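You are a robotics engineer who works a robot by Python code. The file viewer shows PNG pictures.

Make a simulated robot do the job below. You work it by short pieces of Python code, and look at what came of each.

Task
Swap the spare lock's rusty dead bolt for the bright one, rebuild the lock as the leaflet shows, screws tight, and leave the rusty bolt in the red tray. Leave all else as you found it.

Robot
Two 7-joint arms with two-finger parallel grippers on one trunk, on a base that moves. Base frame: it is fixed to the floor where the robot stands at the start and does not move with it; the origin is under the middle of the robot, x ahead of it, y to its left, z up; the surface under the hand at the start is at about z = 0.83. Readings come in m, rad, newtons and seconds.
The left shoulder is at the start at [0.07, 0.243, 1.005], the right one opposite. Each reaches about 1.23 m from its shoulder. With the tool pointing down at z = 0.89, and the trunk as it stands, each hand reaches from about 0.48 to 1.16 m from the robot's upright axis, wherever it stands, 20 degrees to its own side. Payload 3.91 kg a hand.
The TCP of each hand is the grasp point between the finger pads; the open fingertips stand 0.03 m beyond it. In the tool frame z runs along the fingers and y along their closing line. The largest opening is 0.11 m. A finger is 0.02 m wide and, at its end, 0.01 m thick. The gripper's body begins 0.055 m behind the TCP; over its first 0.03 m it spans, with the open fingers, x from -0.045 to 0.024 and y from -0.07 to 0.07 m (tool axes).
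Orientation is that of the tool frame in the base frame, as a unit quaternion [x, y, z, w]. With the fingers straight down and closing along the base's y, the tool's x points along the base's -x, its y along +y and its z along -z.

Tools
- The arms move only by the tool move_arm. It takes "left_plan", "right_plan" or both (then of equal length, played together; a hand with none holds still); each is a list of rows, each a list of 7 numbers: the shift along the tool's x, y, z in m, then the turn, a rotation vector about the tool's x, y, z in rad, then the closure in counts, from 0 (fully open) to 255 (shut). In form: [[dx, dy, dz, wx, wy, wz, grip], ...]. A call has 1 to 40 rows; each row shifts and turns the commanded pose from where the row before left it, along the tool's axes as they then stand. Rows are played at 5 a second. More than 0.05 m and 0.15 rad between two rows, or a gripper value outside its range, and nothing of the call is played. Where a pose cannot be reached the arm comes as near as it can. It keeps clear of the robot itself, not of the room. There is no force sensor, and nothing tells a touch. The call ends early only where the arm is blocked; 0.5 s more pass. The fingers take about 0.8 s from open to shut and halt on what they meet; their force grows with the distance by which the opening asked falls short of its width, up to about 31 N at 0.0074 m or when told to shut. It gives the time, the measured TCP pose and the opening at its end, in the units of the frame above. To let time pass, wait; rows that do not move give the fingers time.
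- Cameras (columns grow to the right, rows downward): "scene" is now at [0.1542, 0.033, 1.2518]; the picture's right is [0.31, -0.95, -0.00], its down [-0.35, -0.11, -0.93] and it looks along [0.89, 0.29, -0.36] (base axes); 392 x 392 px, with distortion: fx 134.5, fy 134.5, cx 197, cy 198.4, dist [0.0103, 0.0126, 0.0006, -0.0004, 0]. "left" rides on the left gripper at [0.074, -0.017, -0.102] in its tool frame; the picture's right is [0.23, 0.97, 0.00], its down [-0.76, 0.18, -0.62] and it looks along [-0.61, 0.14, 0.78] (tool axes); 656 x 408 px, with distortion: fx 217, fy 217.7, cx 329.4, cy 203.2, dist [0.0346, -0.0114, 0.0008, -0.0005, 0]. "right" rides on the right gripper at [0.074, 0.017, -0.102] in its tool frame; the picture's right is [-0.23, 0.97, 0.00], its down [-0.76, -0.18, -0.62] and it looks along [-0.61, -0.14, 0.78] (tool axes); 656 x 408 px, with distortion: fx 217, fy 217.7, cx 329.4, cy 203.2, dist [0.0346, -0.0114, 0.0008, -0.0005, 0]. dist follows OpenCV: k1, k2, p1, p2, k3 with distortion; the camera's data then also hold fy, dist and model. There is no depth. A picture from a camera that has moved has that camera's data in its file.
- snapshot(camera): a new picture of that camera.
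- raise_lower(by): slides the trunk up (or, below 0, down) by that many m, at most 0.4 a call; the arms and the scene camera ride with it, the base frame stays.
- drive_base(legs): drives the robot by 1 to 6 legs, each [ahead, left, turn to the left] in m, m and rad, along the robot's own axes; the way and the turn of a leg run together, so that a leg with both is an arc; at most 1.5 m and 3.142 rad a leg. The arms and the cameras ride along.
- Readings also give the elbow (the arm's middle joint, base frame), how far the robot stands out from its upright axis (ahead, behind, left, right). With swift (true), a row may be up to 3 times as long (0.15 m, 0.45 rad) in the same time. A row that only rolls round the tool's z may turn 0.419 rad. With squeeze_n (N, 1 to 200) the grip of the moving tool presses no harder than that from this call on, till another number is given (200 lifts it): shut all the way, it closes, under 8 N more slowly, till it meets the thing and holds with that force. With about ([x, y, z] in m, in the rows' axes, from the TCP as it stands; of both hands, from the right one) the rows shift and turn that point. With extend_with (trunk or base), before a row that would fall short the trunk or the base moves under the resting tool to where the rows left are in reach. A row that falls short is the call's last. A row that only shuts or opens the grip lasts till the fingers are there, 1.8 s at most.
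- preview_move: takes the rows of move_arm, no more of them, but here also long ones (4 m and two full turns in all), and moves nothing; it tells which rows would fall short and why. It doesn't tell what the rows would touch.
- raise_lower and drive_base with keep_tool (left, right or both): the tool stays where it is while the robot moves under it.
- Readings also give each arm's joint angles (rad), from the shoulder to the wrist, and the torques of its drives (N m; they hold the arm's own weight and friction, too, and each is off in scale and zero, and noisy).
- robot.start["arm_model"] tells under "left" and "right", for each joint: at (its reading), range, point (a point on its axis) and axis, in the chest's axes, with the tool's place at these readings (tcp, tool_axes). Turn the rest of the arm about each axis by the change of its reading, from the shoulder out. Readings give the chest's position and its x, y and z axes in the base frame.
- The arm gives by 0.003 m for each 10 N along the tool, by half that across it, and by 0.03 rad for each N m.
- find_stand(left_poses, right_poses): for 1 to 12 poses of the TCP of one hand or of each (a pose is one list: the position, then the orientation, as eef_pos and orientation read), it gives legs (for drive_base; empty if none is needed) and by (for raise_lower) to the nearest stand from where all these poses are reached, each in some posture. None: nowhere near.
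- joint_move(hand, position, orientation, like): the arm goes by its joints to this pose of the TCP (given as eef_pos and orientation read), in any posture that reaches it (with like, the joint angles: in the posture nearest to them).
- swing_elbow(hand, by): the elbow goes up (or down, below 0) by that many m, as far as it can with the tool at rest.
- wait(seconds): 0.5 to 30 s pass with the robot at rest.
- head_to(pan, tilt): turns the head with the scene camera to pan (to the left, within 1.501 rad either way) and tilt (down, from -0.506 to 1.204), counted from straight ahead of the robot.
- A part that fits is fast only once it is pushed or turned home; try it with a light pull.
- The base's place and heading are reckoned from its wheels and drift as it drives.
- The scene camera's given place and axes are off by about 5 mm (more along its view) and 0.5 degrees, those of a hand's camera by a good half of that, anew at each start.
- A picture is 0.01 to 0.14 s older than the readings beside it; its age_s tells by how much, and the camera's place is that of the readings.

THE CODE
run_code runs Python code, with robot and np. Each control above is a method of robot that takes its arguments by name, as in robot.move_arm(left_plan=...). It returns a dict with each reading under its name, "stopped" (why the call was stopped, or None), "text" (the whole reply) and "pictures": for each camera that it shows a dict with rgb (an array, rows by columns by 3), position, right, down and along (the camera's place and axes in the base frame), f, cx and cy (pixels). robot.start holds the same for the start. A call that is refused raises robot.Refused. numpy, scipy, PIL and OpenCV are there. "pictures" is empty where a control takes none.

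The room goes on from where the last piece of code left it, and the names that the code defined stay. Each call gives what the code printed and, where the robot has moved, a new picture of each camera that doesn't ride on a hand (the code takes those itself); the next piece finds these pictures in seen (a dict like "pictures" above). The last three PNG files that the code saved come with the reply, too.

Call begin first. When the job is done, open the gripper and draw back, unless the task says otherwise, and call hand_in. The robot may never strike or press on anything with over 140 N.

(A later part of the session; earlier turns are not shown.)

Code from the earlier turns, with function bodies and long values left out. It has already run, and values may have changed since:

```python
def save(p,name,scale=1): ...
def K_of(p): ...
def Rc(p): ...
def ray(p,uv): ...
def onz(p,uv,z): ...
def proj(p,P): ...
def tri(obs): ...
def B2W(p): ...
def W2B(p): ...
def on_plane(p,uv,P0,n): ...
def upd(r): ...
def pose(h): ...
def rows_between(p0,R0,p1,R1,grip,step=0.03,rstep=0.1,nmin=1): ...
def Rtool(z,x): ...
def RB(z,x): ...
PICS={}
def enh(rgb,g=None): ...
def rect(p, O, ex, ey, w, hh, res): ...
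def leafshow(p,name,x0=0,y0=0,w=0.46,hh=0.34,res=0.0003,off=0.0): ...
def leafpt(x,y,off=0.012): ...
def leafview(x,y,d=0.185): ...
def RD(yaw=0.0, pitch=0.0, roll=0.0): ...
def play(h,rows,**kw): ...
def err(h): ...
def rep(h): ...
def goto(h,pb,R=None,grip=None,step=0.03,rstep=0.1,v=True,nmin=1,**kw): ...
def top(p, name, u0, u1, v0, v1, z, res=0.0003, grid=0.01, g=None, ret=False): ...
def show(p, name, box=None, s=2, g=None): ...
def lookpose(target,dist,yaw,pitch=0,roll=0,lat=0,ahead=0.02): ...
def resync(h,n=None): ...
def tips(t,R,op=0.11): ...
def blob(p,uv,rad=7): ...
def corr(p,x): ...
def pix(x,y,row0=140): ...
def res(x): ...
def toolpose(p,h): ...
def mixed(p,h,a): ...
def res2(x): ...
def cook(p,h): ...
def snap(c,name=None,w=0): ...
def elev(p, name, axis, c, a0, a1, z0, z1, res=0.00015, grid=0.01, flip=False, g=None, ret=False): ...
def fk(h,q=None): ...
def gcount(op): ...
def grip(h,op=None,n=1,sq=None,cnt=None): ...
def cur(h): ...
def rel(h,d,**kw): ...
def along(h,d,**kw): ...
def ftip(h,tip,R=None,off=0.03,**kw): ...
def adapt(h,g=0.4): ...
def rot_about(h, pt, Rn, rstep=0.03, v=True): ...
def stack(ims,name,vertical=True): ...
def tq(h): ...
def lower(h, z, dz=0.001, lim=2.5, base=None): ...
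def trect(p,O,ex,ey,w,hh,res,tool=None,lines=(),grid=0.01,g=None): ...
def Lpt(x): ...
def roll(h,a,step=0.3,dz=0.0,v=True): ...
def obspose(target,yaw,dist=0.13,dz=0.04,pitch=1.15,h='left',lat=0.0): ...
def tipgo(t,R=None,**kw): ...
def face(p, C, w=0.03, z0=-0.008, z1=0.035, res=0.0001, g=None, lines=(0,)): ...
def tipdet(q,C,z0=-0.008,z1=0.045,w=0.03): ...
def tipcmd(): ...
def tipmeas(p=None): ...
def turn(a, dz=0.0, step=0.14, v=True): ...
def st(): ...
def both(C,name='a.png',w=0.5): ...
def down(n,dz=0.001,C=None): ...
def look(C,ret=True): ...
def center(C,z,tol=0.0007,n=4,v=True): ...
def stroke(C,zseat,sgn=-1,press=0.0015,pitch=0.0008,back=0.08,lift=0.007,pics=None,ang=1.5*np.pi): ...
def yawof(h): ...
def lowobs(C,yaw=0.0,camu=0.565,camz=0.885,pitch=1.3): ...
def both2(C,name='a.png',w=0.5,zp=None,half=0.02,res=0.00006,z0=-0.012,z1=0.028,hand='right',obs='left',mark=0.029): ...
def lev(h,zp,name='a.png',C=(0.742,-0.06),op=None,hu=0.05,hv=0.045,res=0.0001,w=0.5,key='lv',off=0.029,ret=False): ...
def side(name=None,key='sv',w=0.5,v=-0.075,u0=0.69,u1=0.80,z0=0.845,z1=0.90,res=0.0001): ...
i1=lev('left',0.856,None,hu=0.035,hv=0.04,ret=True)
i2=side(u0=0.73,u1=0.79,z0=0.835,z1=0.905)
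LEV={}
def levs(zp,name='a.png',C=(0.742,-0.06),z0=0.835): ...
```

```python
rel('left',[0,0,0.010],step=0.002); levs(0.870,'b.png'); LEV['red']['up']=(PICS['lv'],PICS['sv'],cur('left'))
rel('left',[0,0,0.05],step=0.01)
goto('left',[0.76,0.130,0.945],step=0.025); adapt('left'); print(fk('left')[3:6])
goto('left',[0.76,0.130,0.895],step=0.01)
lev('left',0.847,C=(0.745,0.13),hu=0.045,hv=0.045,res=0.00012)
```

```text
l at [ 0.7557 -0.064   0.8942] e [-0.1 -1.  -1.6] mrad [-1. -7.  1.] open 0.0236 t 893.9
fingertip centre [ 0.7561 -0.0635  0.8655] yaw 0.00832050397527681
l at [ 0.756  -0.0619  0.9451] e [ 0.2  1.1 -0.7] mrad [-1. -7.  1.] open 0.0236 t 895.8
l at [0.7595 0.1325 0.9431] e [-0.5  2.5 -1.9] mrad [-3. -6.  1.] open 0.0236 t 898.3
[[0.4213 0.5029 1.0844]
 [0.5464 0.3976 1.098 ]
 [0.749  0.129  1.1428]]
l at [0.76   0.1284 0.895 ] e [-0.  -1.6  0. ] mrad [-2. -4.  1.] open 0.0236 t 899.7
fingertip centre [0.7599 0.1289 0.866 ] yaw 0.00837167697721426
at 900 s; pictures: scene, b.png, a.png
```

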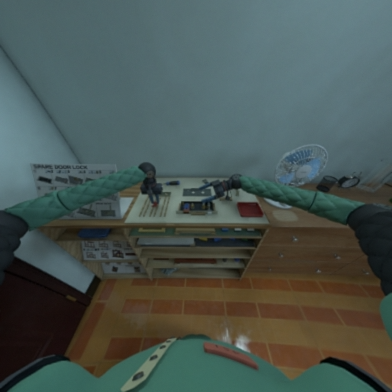

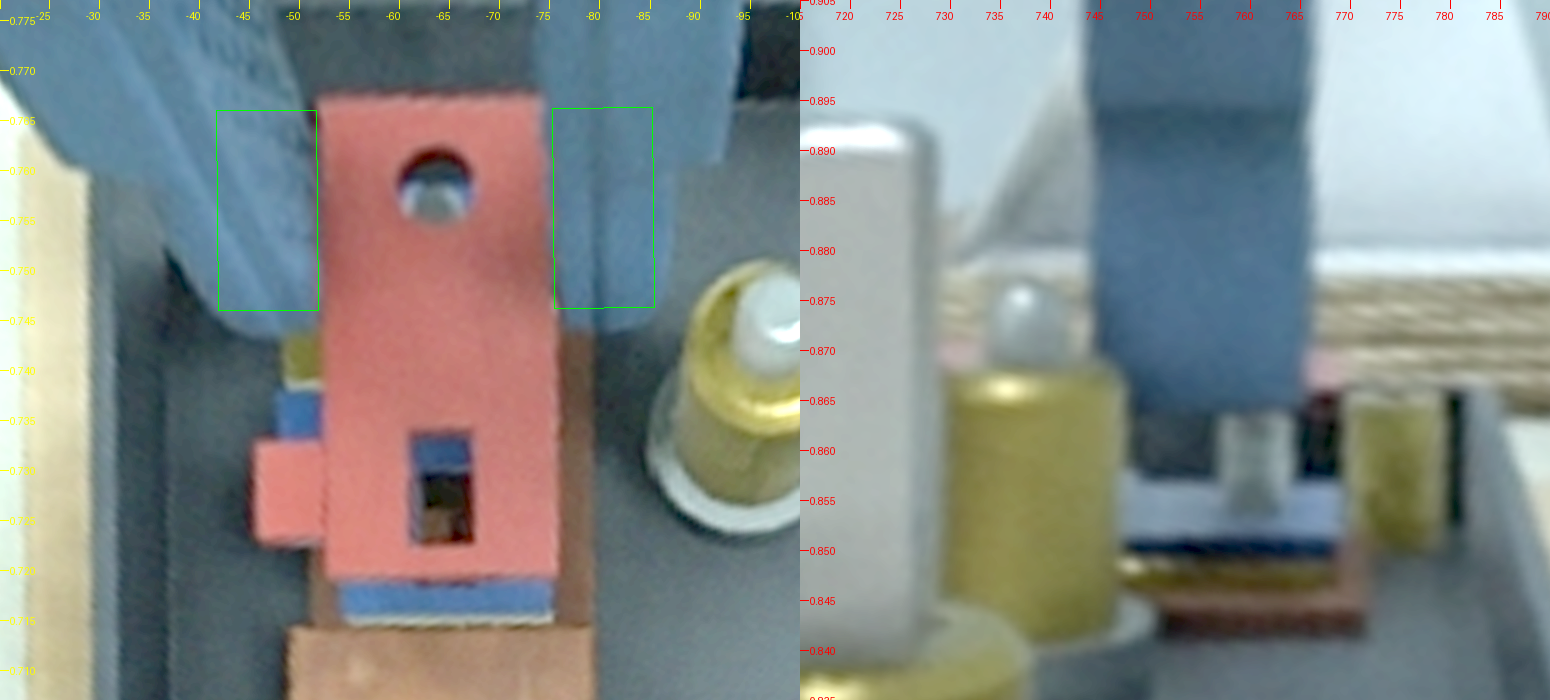

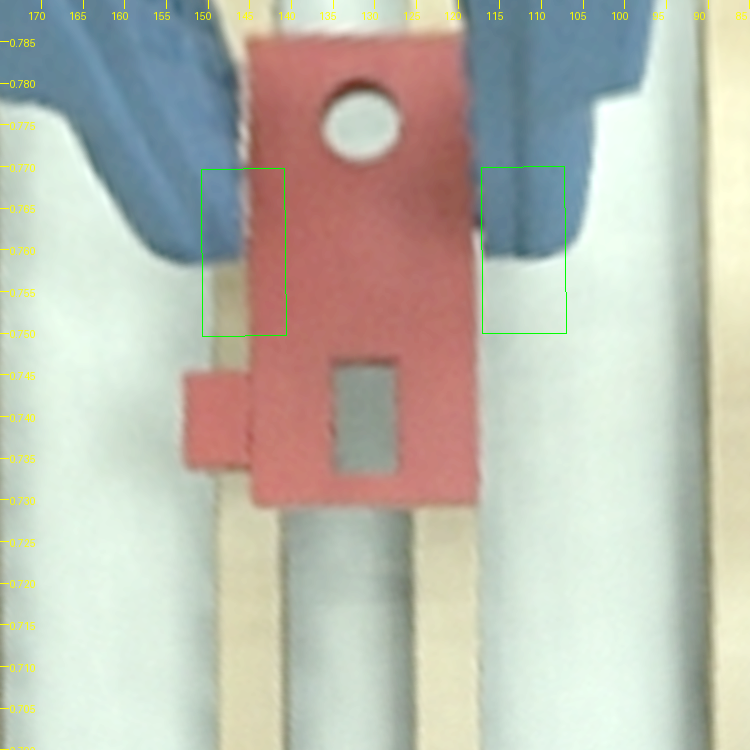

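```python
goto('left',[0.76,0.1335,0.880],step=0.004)
lev('left',0.848,'a.png',C=(0.745,0.133),hu=0.035,hv=0.035,res=0.00012)
lower('left',0.872,lim=1.6,base=0.0)
```

```text
l at [0.7595 0.1342 0.8799] e [-0.5  0.7 -0.1] mrad [-2. -4.  3.] open 0.0236 t 901.4
fingertip centre [0.7597 0.1332 0.8505] yaw 0.009281575496241222
  cmd 0.8790 meas 0.8793 [-0.2 -2.3  0.3] [-2. -2.  1.] [42.7  18.11  4.64 -0.1 ]
  cmd 0.8780 meas 0.8781 [ 0.1 -0.2  0.1] [-2. -2.  1.] [42.44 18.08  4.66  0.06]
  cmd 0.8770 meas 0.8762 [ 0.8 -2.  -0.8] [-2. -2.  1.] [41.69 17.55  4.71 -0.15]
  cmd 0.8760 meas 0.8762 [ 0.7 -1.9  0.2] [-2. -2.  1.] [42.33 17.98  4.06 -0.22]
  cmd 0.8750 meas 0.8767 [-0.7 -0.6  1.7] [-2. -4.  1.] [40.68 16.9   4.39 -0.25]
at 905 s; pictures: scene, a.png
```

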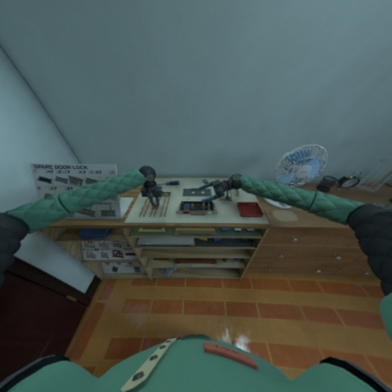

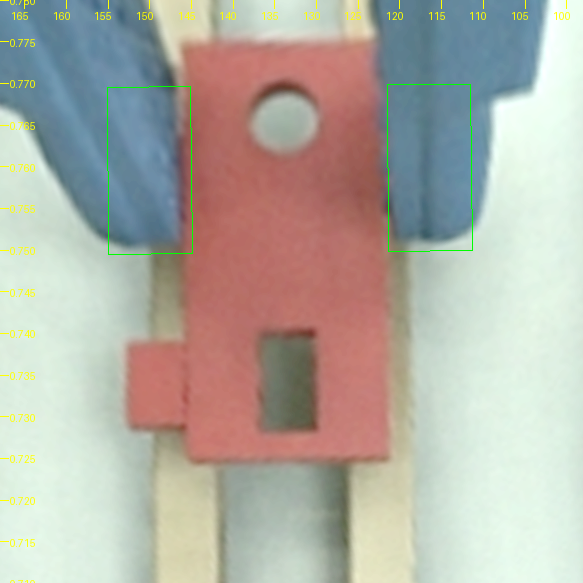

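```python
rel('left',[0,0,0.0008]); LEV['red']['rest']=cur('left')
grip('left',0.029)
rel('left',[0,0,0.02],step=0.005); lev('left',0.850,'b.png',C=(0.745,0.133),hu=0.035,hv=0.035,res=0.00012)
rel('left',[0,0,0.05],step=0.02)
goto('left',[0.756,-0.0618,0.945],step=0.025); adapt('left')
goto('left',[0.756,-0.0618,0.915],step=0.01); adapt('left')
goto('left',[0.756,-0.0618,0.886],step=0.005)
levs(0.853)
```

```text
l at [0.7593 0.1326 0.8767] e [-0.7 -0.9  0.9] mrad [-2. -4.  1.] open 0.0236 t 905.2
l at [0.7595 0.1328 0.8771] e [-0.5 -0.7  1.3] mrad [-6. -1.  1.] open 0.0287 t 906.5
l at [0.7607 0.1311 0.8959] e [ 0.7 -2.4  0.1] mrad [-4. -1.  1.] open 0.0287 t 907.6
fingertip centre [0.7603 0.1319 0.8665] yaw 0.009983984222364486
l at [0.7585 0.1339 0.9465] e [-1.5  0.4  0.7] mrad [-4. -1.  1.] open 0.0287 t 909.1
l at [ 0.7567 -0.0587  0.9434] e [ 0.7  3.1 -1.6] mrad [-4. -1.  1.] open 0.0287 t 911.6
l at [ 0.7578 -0.0628  0.9157] e [ 1.8 -1.   0.7] mrad [-2.  1.  0.] open 0.0287 t 912.5
l at [ 0.7555 -0.0623  0.8857] e [-0.5 -0.5 -0.3] mrad [-1. -1.  0.] open 0.0287 t 914.1
fingertip centre [ 0.7552 -0.062   0.8575] yaw 0.007345589264946195
at 915 s; pictures: scene, b.png, a.png
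```

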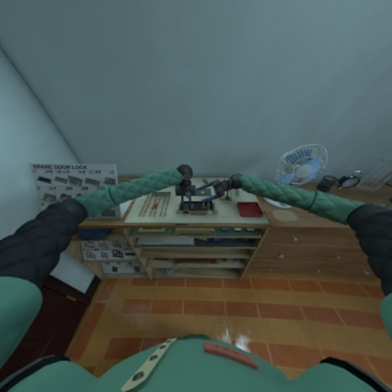

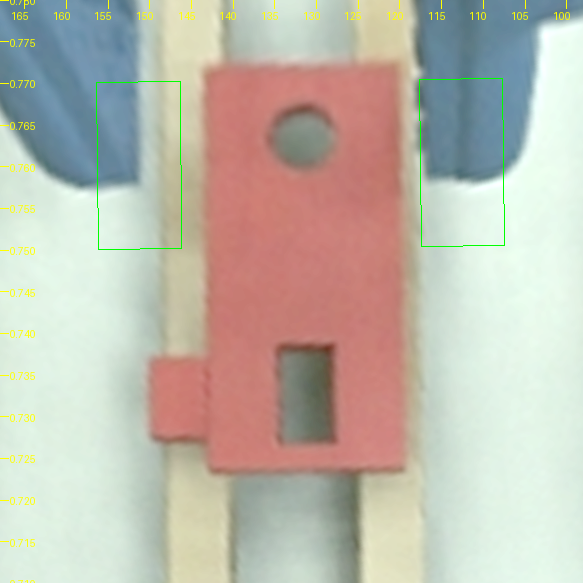

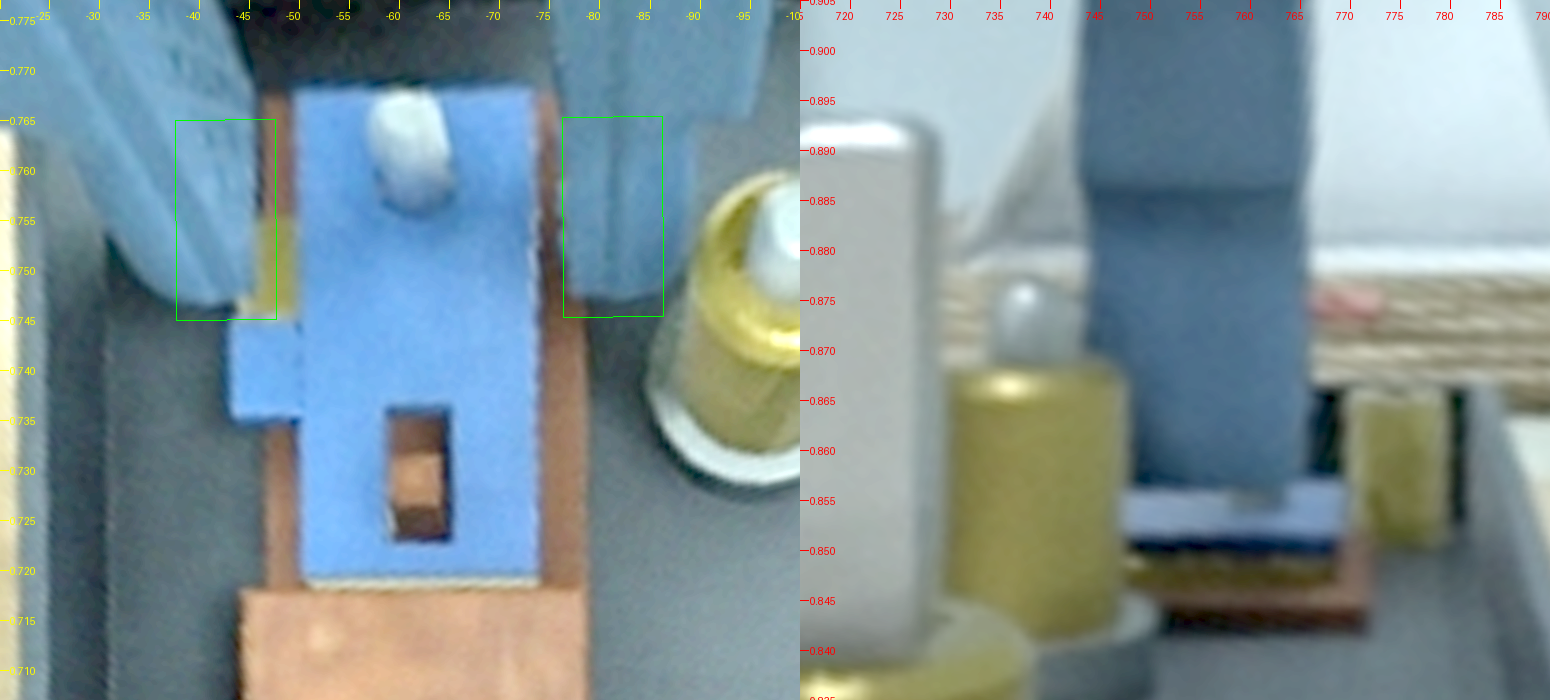

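```python
rel('left',[0.003,0,-0.003],step=0.002); rel('left',[0,0,-0.005],step=0.002)
levs(0.853)
```

```text
l at [ 0.7596 -0.0627  0.8838] e [ 0.6 -0.9  0.8] mrad [-1. -1.  0.] open 0.0287 t 915.4
l at [ 0.759  -0.0625  0.879 ] e [ 0.  -0.7  1. ] mrad [-1. -1.  0.] open 0.0287 t 916.2
fingertip centre [ 0.759  -0.0623  0.8495] yaw 0.008344622339842614
at 917 s; pictures: scene, a.png
```

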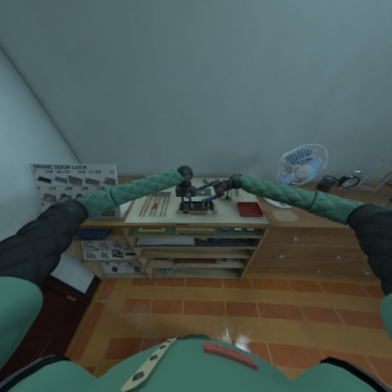

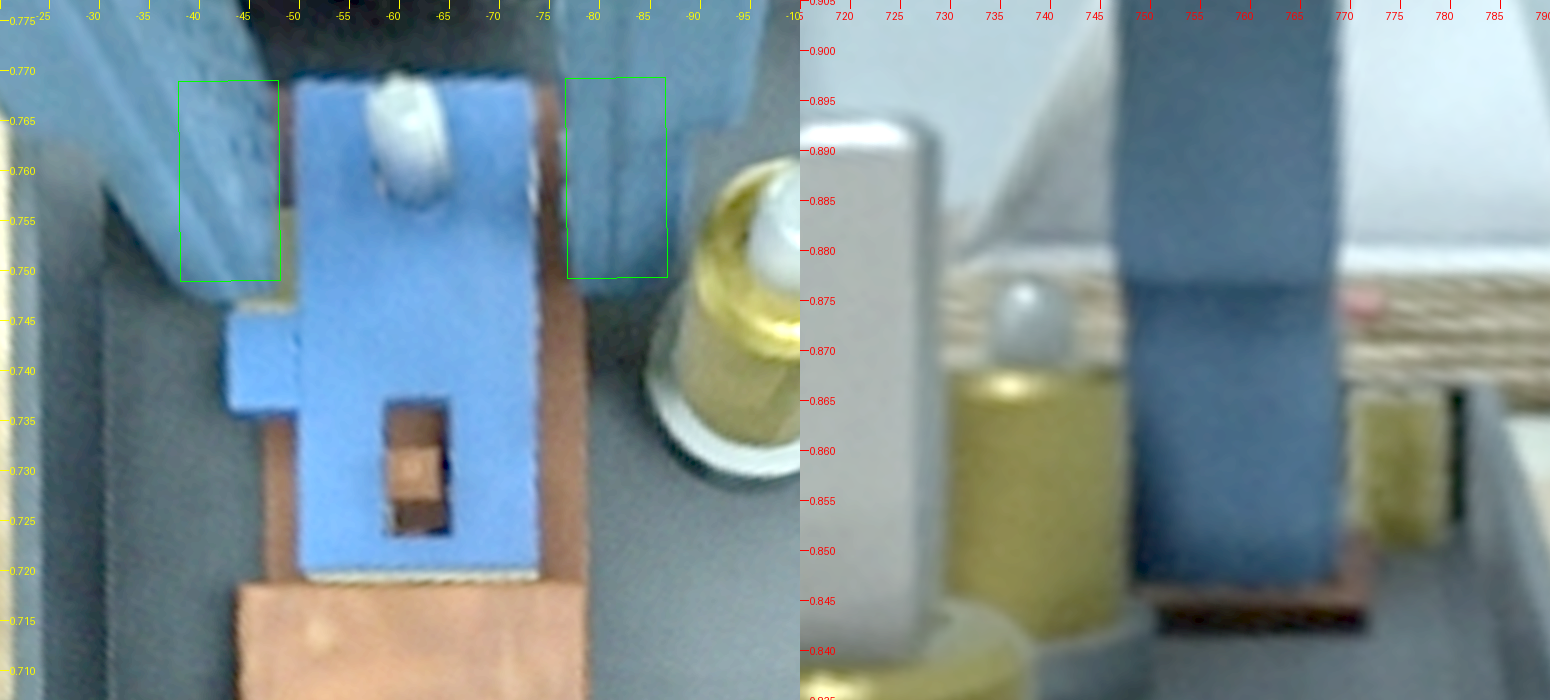

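```python
rel('left',[0,0,0.0008])
grip('left',cnt=255,sq=20)
LEV['blue']=dict(seat=cur('left'),pic=snap('left',None,0.5),side=snap('right'))
rel('left',[0,0,0.005],step=0.001)
levs(0.858)
```

```text
l at [ 0.7596 -0.0631  0.8805] e [ 0.6 -1.3  1.7] mrad [-1. -1.  0.] open 0.0287 t 917.3
l at [ 0.7598 -0.0632  0.8802] e [ 0.8 -1.4  1.4] mrad [1. 2. 0.] open 0.0238 t 918.1
l at [ 0.7589 -0.0625  0.8842] e [-0.1 -0.7  0.4] mrad [1. 2. 0.] open 0.0238 t 920.0
fingertip centre [ 0.7585 -0.062   0.8554] yaw 0.008925935312003521
at 921 s; pictures: scene, a.png
```

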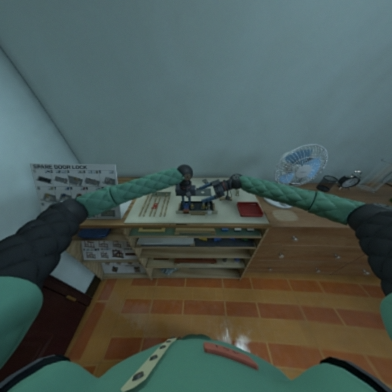

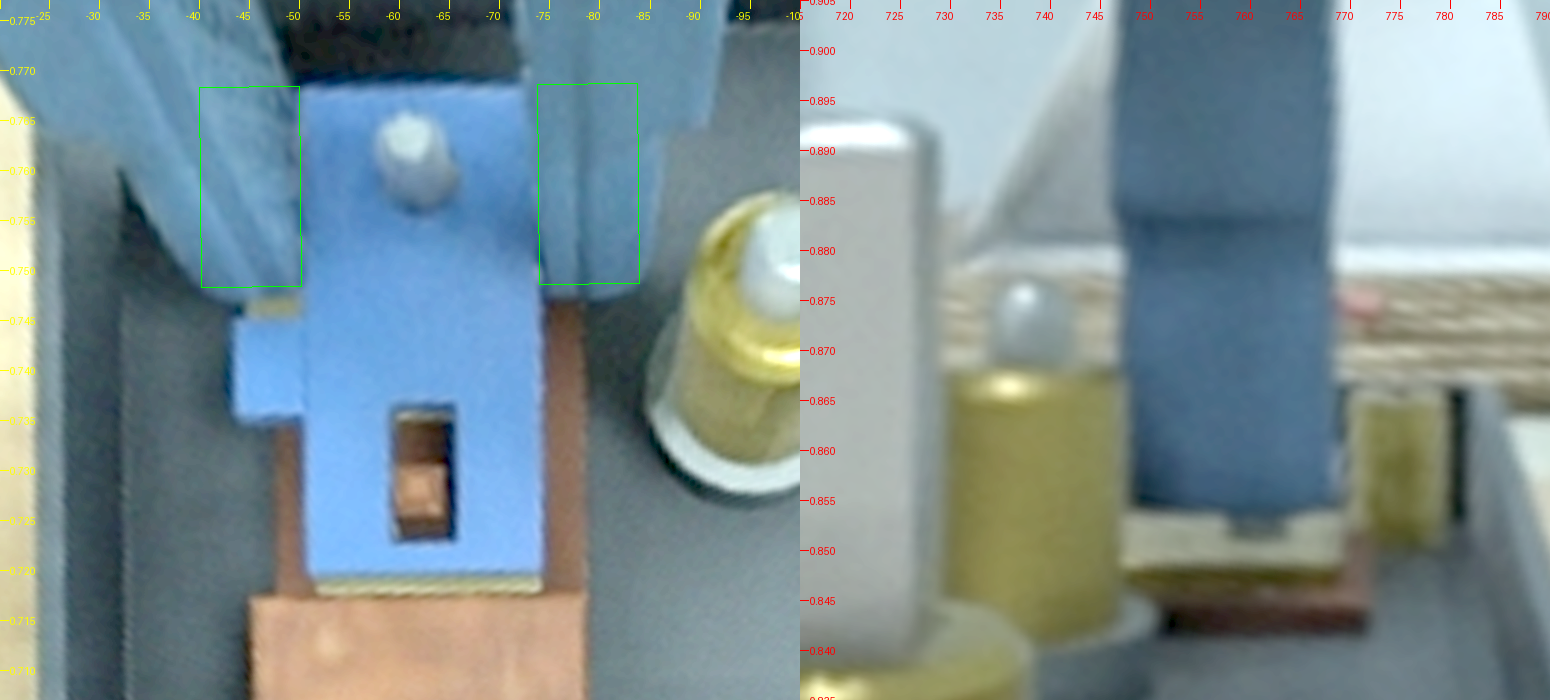

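```python
rel('left',[0,0,0.012],step=0.002); LEV['blue']['up']=(snap('left',None,0.5),snap('right'),cur('left'))
rel('left',[0,0,0.05],step=0.01)
goto('left',[0.80,0.072,0.945],step=0.025); adapt('left')
goto('left',[0.80,0.072,0.882],step=0.008)
lev('left',0.848,'a.png',C=(0.785,0.072),hu=0.04,hv=0.035,res=0.00012)
```

```text
l at [ 0.7581 -0.0649  0.8972] e [-0.9 -3.1  1.4] mrad [1. 2. 0.] open 0.0238 t 922.3
l at [ 0.7584 -0.0628  0.9482] e [-0.6 -1.   2.4] mrad [1. 2. 0.] open 0.0238 t 924.1
l at [0.7994 0.0707 0.9464] e [-0.6 -1.3  1.4] mrad [1. 2. 0.] open 0.0238 t 925.8
l at [0.8004 0.0707 0.8831] e [ 0.4 -1.3  1.1] mrad [1. 1. 0.] open 0.0238 t 927.9
fingertip centre [0.7996 0.071  0.8537] yaw 0.009237814915577966
at 928 s; pictures: scene, a.png
```

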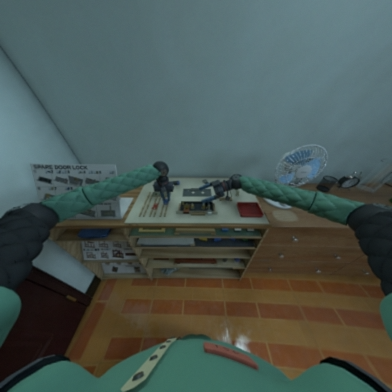

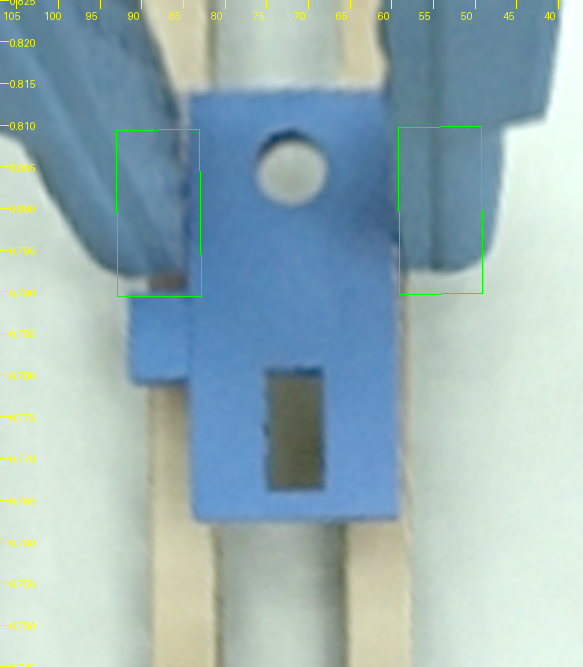

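```python
rel('left',[0,0.002,-0.003],step=0.002)
lower('left',0.871,lim=1.5,base=1.0)
rel('left',[0,0,0.0008]); LEV['blue']['rest']=cur('left')
grip('left',0.029)
rel('left',[0,0,0.02],step=0.005); lev('left',0.850,'b.png',C=(0.785,0.072),hu=0.04,hv=0.035,res=0.00012)
rel('left',[0,0,0.05],step=0.02); adapt('left')
goto('left',[0.756,-0.058,0.945],step=0.025,grip=gcount(0.0355)); adapt('left')
goto('left',[0.756,-0.058,0.915],step=0.01); adapt('left')
goto('left',[0.756,-0.058,0.884],step=0.005)
levs(0.850)
```

```text
l at [0.8001 0.0749 0.8796] e [0.1 0.9 0.6] mrad [1. 1. 0.] open 0.0238 t 929.1
  cmd 0.8780 meas 0.8796 [-0.7 -0.6  1.6] [1. 1. 0.] [45.75 17.97  5.38 -0.09]
  cmd 0.8770 meas 0.8767 [-0.5 -0.8 -0.3] [1. 1. 0.] [45.25 17.67  4.74  0.06]
  cmd 0.8760 meas 0.8766 [-0.5 -0.8  0.6] [1. 1. 0.] [46.08 17.39  4.84 -0.11]
  cmd 0.8750 meas 0.8761 [-1.  -0.6  1.1] [1. 3. 0.] [44.12 16.47  4.82  0.21]
  cmd 0.8740 meas 0.8761 [-1.  -0.6  2.1] [1. 1. 0.] [41.73 15.39  4.19  0.18]
  cmd 0.8730 meas 0.8760 [-1.  -0.6  3. ] [1. 1. 0.] [40.75 14.44  3.48  0.23]
l at [0.799  0.0734 0.876 ] e [-1.  -0.6  2.2] mrad [1. 1. 0.] open 0.0238 t 932.8
l at [0.8007 0.0733 0.8748] e [ 0.7 -0.7  1. ] mrad [3. 3. 0.] open 0.0288 t 933.6
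l at [0.7999 0.0734 0.8925] e [-0.1 -0.6 -1.3] mrad [1. 3. 0.] open 0.0288 t 934.7
fingertip centre [0.7997 0.0734 0.8644] yaw 0.00916399226404575
l at [0.7992 0.0736 0.9449] e [-0.8 -0.4  1.1] mrad [-1.  2.  0.] open 0.0288 t 936.3
l at [ 0.7556 -0.0582  0.9459] e [-0.4 -0.2  0.9] mrad [3. 2. 0.] open 0.0361 t 937.9
l at [ 0.7556 -0.0575  0.9143] e [-0.4  0.5 -0.7] mrad [0. 4. 0.] open 0.0361 t 939.0
l at [ 0.7571 -0.0587  0.8845] e [ 1.1 -0.7  0.5] mrad [-0.  0.  0.] open 0.0361 t 940.8
fingertip centre [ 0.7562 -0.0584  0.8552] yaw 0.007392390453992419
at 941 s; pictures: scene, b.png, a.png
```

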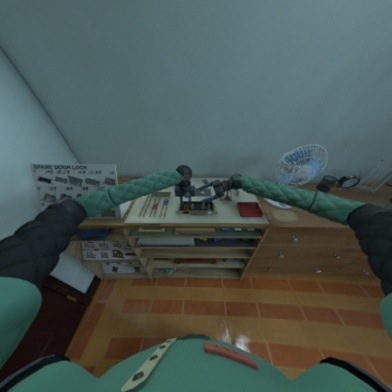

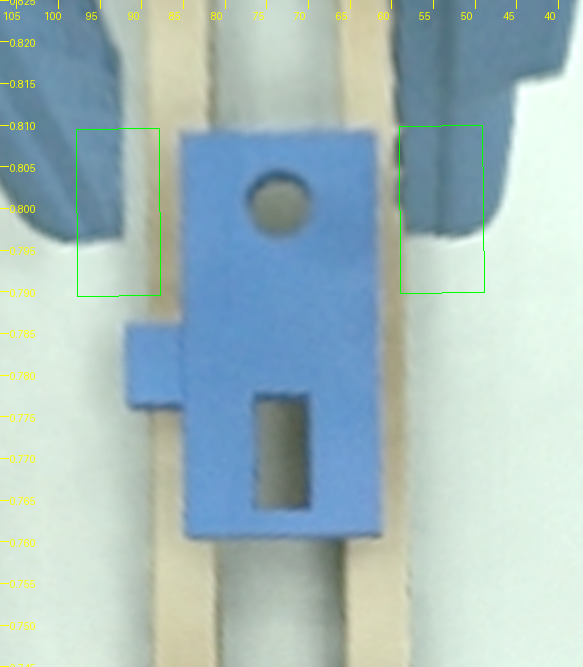

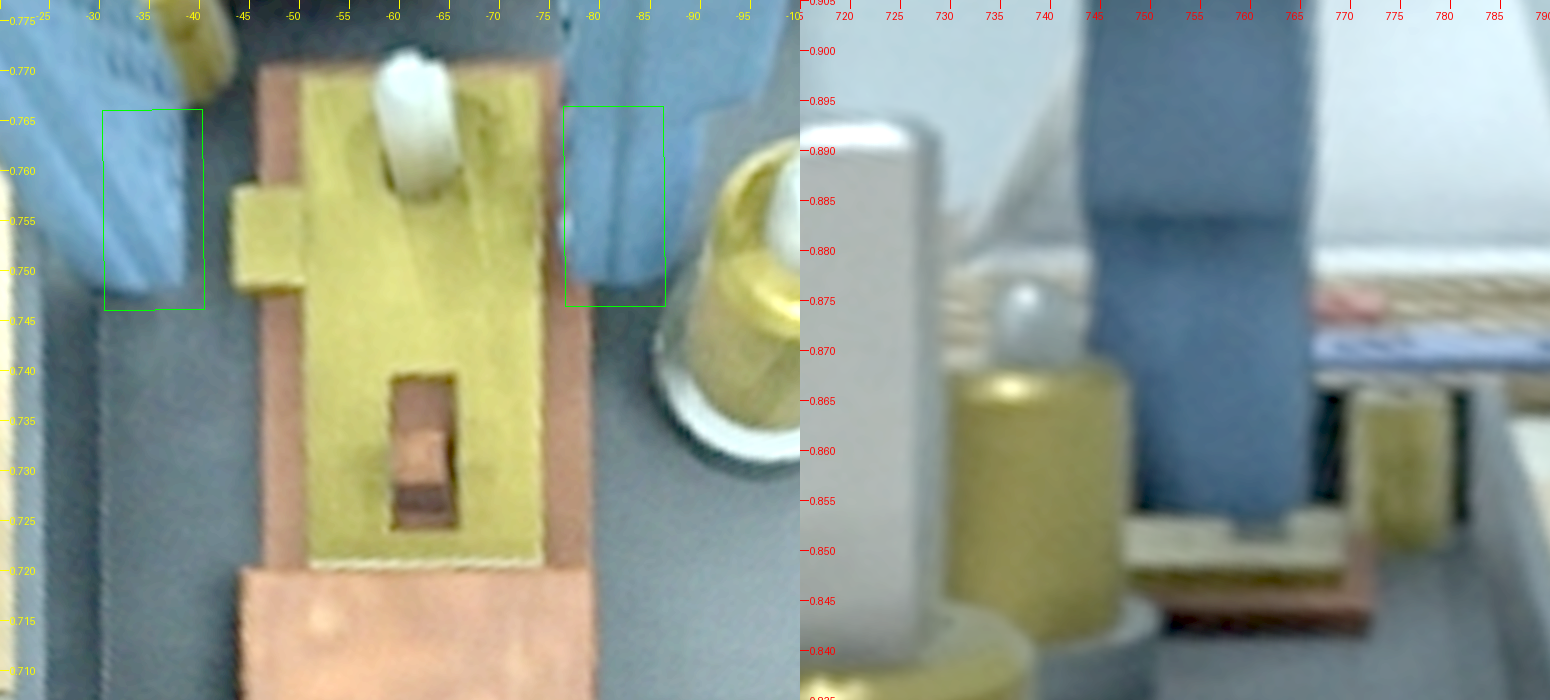

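```python
rel('left',[0,-0.0003,-0.0087],step=0.002)
levs(0.850); print(tq('left'))
```

```text
l at [ 0.7558 -0.0584  0.8752] e [-0.2 -0.1 -0.1] mrad [-0.  0.  0.] open 0.0361 t 942.6
fingertip centre [ 0.7549 -0.0583  0.8463] yaw 0.009002364901686802
[46.28  3.98 17.18  6.13 -0.15 -0.12  0.  ]
at 943 s; pictures: scene, a.png
```

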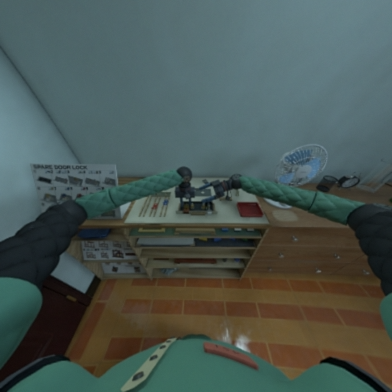

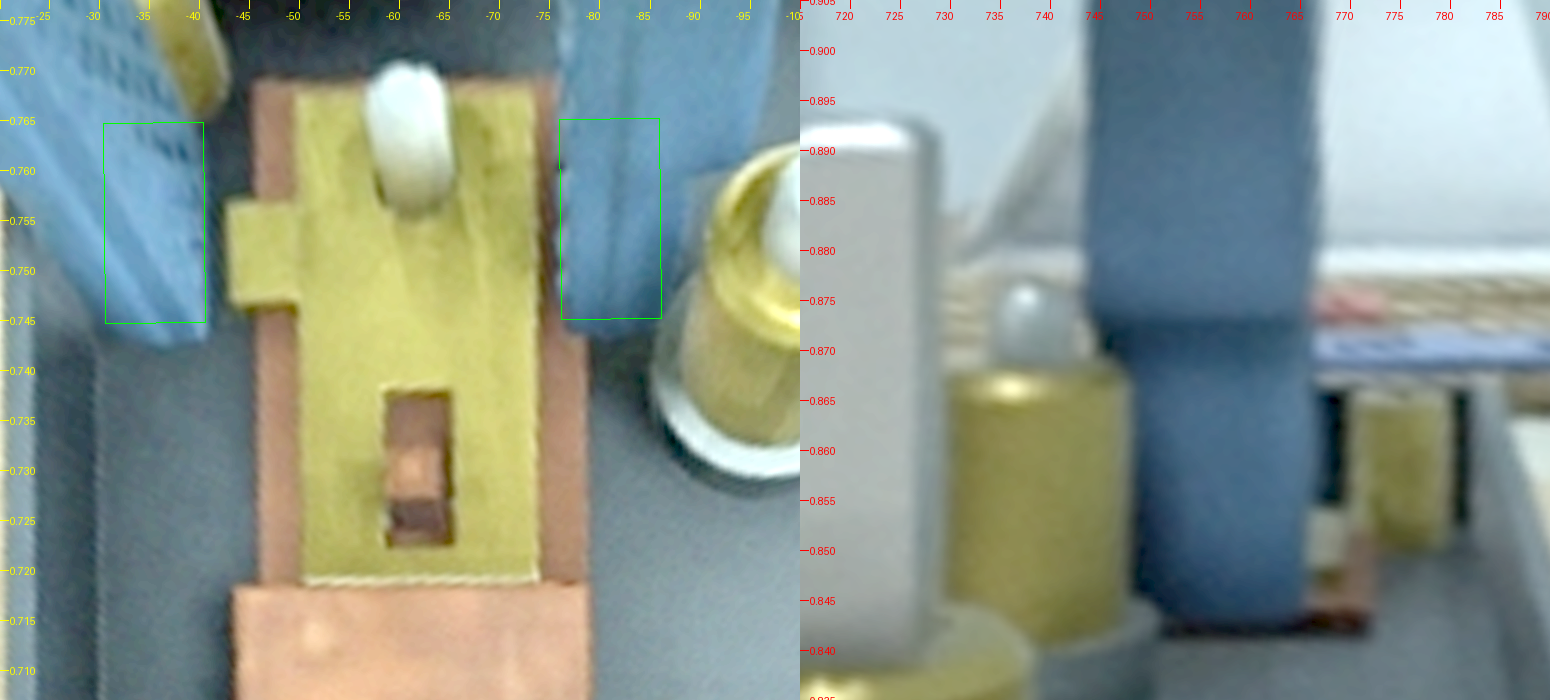

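```python
rel('left',[0,0,0.0008])
grip('left',cnt=255,sq=20)
LEV['yellow']=dict(seat=cur('left'),pic=snap('left',None,0.5),side=snap('right'))
rel('left',[0,0,0.006],step=0.001)
levs(0.856)
```

```text
l at [ 0.7558 -0.0585  0.8752] e [-0.2 -0.2 -0.9] mrad [-2.  1.  0.] open 0.0356 t 943.5
l at [ 0.7554 -0.0572  0.8758] e [-0.6  1.1 -0.3] mrad [-1. -4.  2.] open 0.0304 t 944.5
l at [ 0.7552 -0.0572  0.8807] e [-0.8  1.1 -1.4] mrad [-1.  5.  0.] open 0.0304 t 947.0
fingertip centre [ 0.7552 -0.0574  0.8524] yaw 0.006477998107345243
at 948 s; pictures: scene, a.png
```

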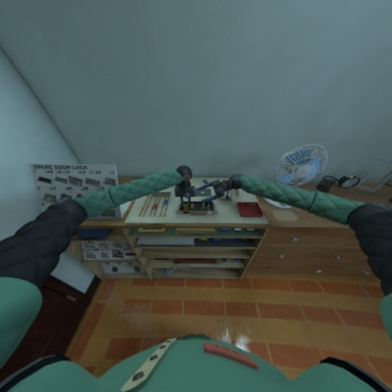

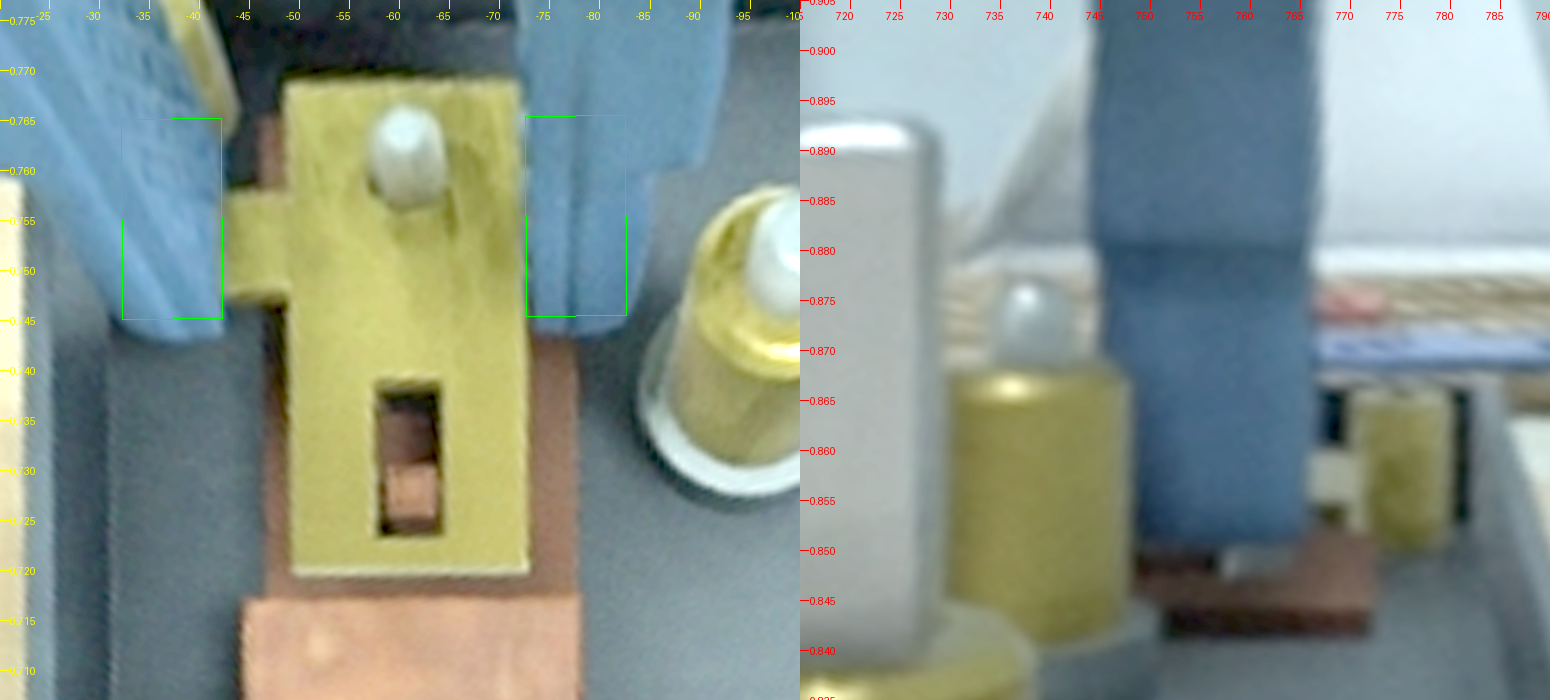

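```python
rel('left',[0,0,0.014],step=0.002); LEV['yellow']['up']=(snap('left',None,0.5),snap('right'),cur('left'))
rel('left',[0,0,0.05],step=0.01)
goto('left',[0.722,0.0768,0.945],step=0.025); adapt('left')
goto('left',[0.722,0.0768,0.880],step=0.008)
lev('left',0.848,'a.png',C=(0.712,0.072),hu=0.04,hv=0.035,res=0.00012)
```

```text
l at [ 0.7561 -0.0589  0.8953] e [ 0.1 -0.6 -0.8] mrad [-1. -4.  0.] open 0.0304 t 949.4
l at [ 0.7552 -0.0596  0.9465] e [-0.8 -1.3  0.4] mrad [-1. -4.  0.] open 0.0304 t 951.4
l at [0.7204 0.0756 0.9444] e [-1.6 -1.2 -0.6] mrad [-1. -4.  0.] open 0.0304 t 953.6
l at [0.7232 0.0782 0.8828] e [1.2 1.4 2.8] mrad [-0. -2.  0.] open 0.0304 t 955.8
fingertip centre [0.723  0.078  0.8527] yaw 0.008437096467391535
at 956 s; pictures: scene, a.png
```

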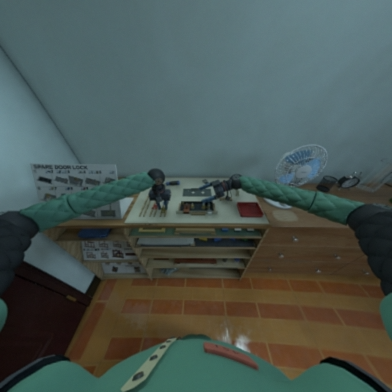

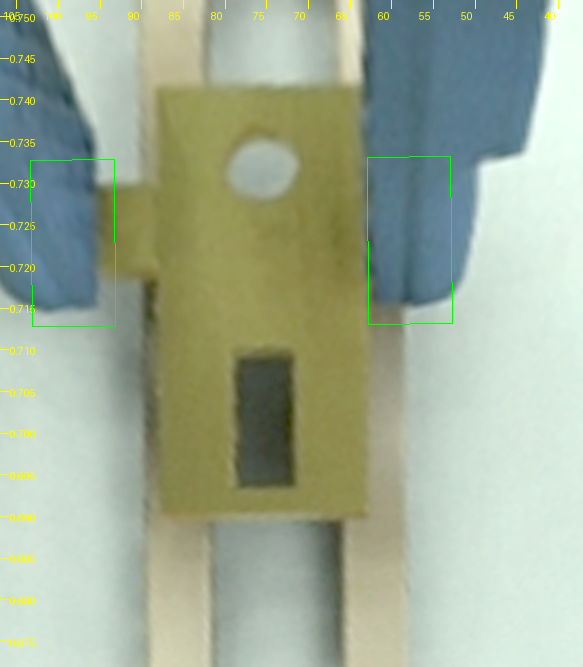

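```python
rel('left',[0,-0.0005,-0.002],step=0.002)
lower('left',0.871,lim=1.6,base=0.5)
rel('left',[0,0,0.001]); LEV['yellow']['rest']=cur('left')
grip('left',0.0355)
rel('left',[0,0,0.02],step=0.005); lev('left',0.850,'b.png',C=(0.712,0.072),hu=0.04,hv=0.035,res=0.00012)
rel('left',[0,0,0.05],step=0.02); adapt('left')
goto('left',[0.74,-0.058,0.945],step=0.025,grip=gcount(0.07)); adapt('left')
goto('left',[0.755,-0.05,0.925],step=0.01); adapt('left')
p=snap('left','rusty0',0.5); top(p,'a.png',0.685,0.795,-0.11,-0.015,0.847,0.0001,0.005,g=0.6); print(W2B(p['position']))
```

```text
l at [0.7239 0.0762 0.8785] e [ 1.9 -0.1  0.5] mrad [-0. -2.  0.] open 0.0304 t 956.8
  cmd 0.8770 meas 0.8781 [ 1.9 -0.3  1.1] [-0. -2.  0.] [42.06 17.18  5.06 -0.11]
  cmd 0.8760 meas 0.8783 [0.8 1.7 2.3] [-0. -2.  0.] [42.09 17.51  4.59 -0.06]
l at [0.7233 0.0761 0.8788] e [ 1.3 -0.2  1.8] mrad [-0. -2.  0.] open 0.0304 t 958.3
l at [0.7232 0.0766 0.8787] e [1.2 0.3 1.7] mrad [1. 4. 0.] open 0.0351 t 959.6
l at [0.7225 0.0775 0.8992] e [0.5 1.2 2.2] mrad [0. 2. 0.] open 0.0351 t 960.7
fingertip centre [0.7223 0.0772 0.8702] yaw 0.009350526205371924
l at [0.7204 0.0756 0.9472] e [-1.6 -0.7  0.2] mrad [0. 2. 0.] open 0.0351 t 962.3
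l at [ 0.7395 -0.0594  0.9458] e [-0.5 -1.4  0.8] mrad [-0. -3. -2.] open 0.0701 t 964.4
l at [ 0.7582 -0.0504  0.9244] e [ 3.2 -0.4 -0.6] mrad [ 0.  0. -1.] open 0.0701 t 965.5
[ 0.6864 -0.0663  1.0278]
at 966 s; pictures: scene, b.png, a.png
```

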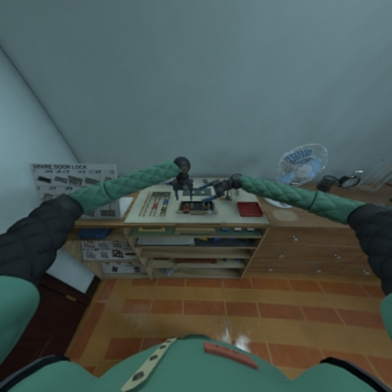

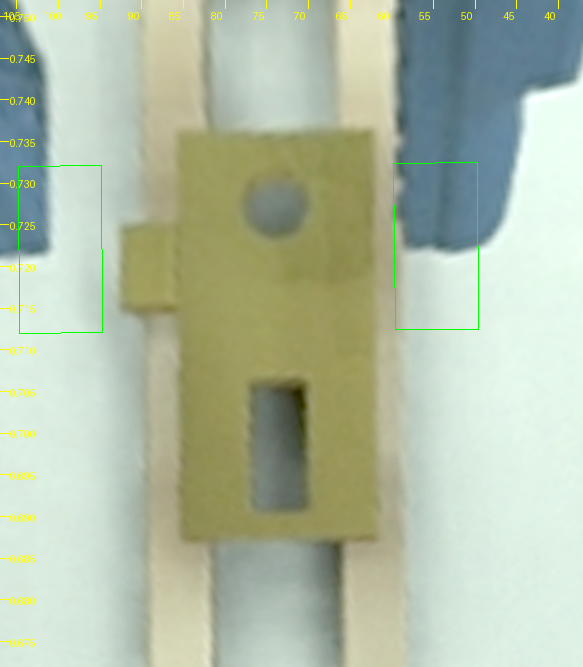

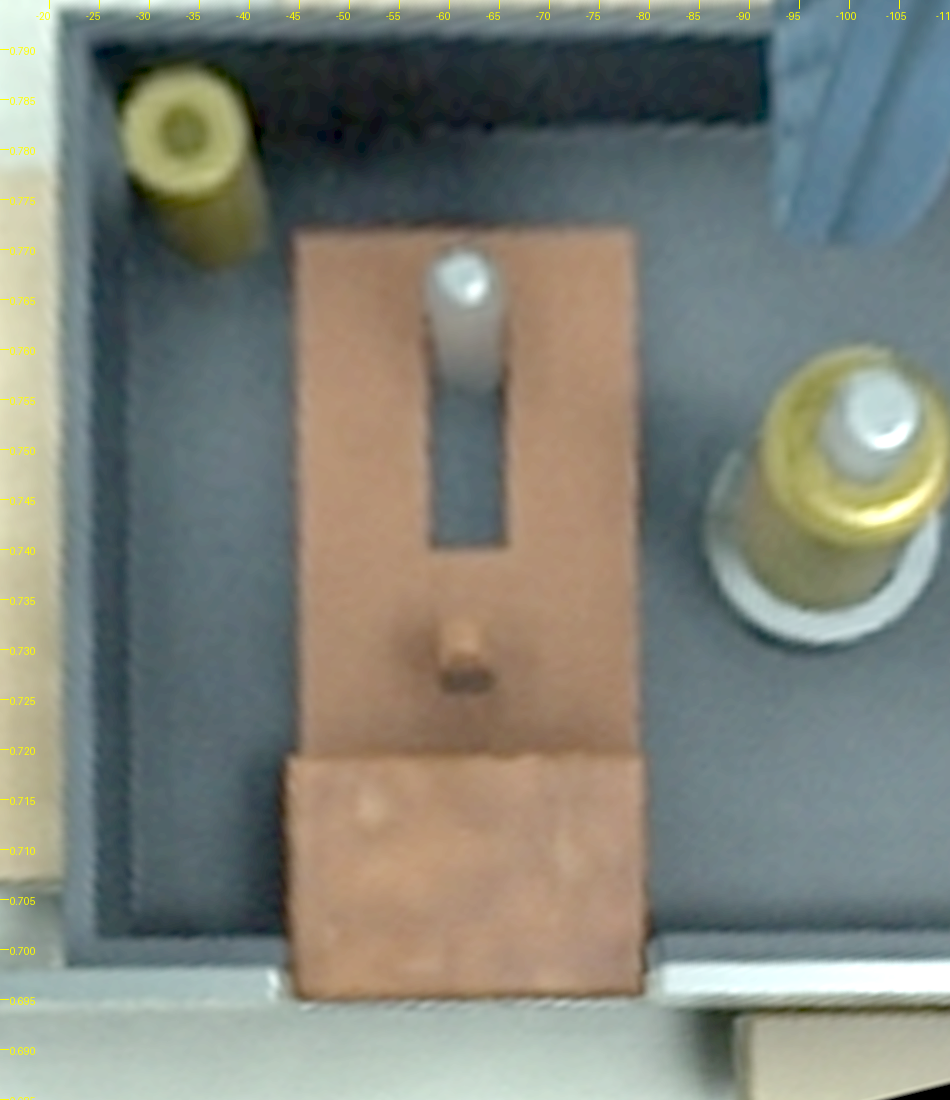

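```python
goto('left',[0.7135,-0.0618,0.92],grip=gcount(0.040),step=0.015); adapt('left')
goto('left',[0.7135,-0.0618,0.894],step=0.005)
lev('left',0.858,'a.png',C=(0.725,-0.06),hu=0.04,hv=0.045)
a_=PICS['f0']; b_=cook(PICS['ho0L']['raw'],'left')
show(a_,'b.png',(530,180,590,230),12); show(b_,'c.png',(350,360,410,408),12)
```

```text
l at [ 0.7146 -0.0598  0.9198] e [ 1.1  2.  -0.2] mrad [ 4. -2.  1.] open 0.0426 t 967.0
l at [ 0.7153 -0.0613  0.8943] e [1.8 0.5 0.3] mrad [2. 1. 1.] open 0.0403 t 968.7
fingertip centre [ 0.7144 -0.0609  0.8651] yaw 0.01028226840484619
at 969 s; pictures: scene, a.png, b.png, c.png
```

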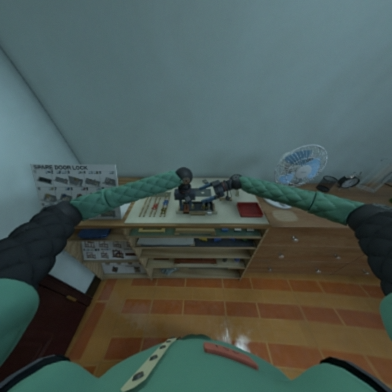

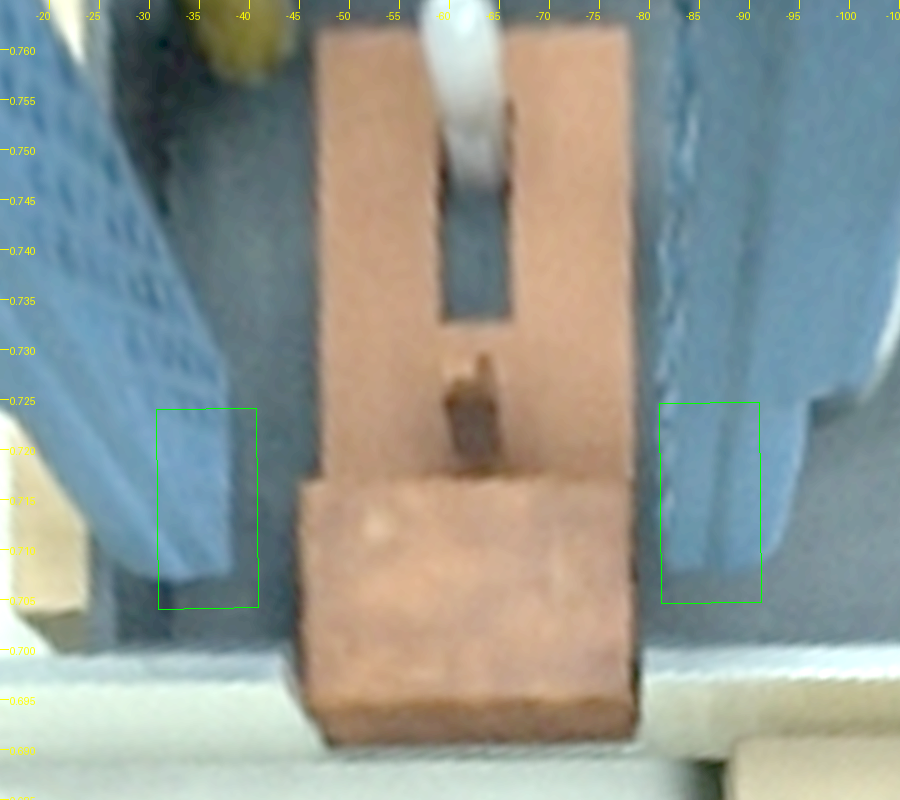

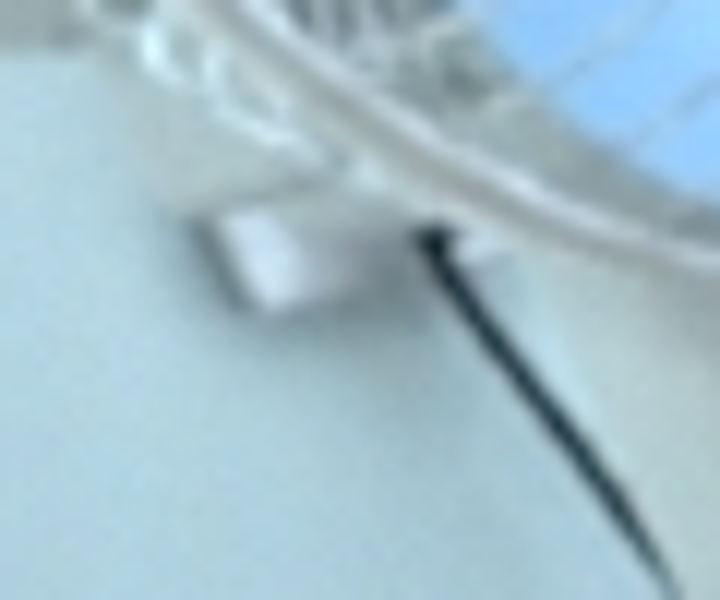

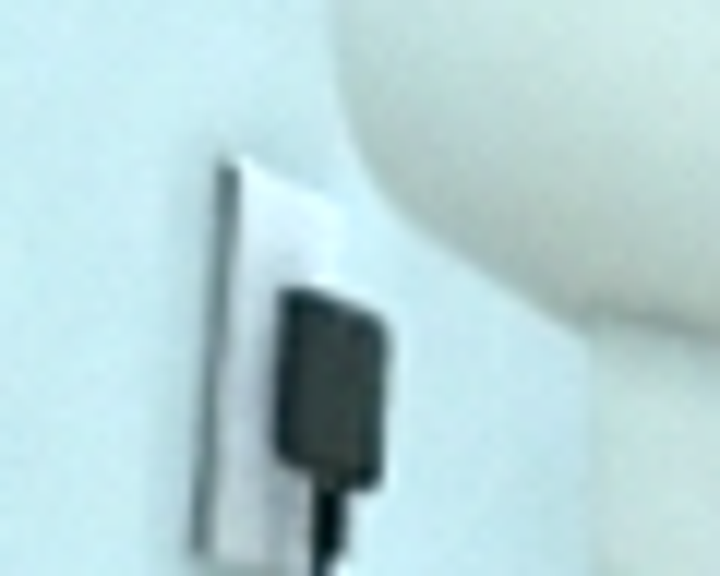

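```python
X,e=tri([(a_,pix(530+240/12-.5,180+308/12-.5,0)),(b_,pix(350+195/12-.5,360+555/12-.5,0))]); print('socket',W2B(X),e)
goto('left',[0.7128,-0.0626,0.879],step=0.003)
lev('left',0.858,'a.png',C=(0.725,-0.06),hu=0.04,hv=0.045)
grip('left',cnt=255,sq=200)
BOLT_SEAT=dict(seat=cur('left'),pic=snap('left',None,0.5),side=snap('right'))
rel('left',[0,0,0.008],step=0.001)
levs(0.866,'b.png',C=(0.725,-0.06))
```

```text
socket [ 1.1345 -0.9244  0.9402] [array([-0., -0.]), array([-0.,  0.])]
l at [ 0.7139 -0.0623  0.881 ] e [1.1 0.3 2. ] mrad [4. 0. 1.] open 0.0403 t 970.8
fingertip centre [ 0.7133 -0.0617  0.8519] yaw 0.008449902725449756
l at [ 0.7139 -0.0617  0.8813] e [1.1 0.9 2.3] mrad [4. 0. 1.] open 0.0332 t 972.2
l at [ 0.7122 -0.0614  0.8885] e [-0.6  1.2  1.5] mrad [4. 0. 1.] open 0.0332 t 974.7
fingertip centre [ 0.7117 -0.0613  0.8593] yaw 0.010364468616228919
at 976 s; pictures: scene, a.png, b.png
```

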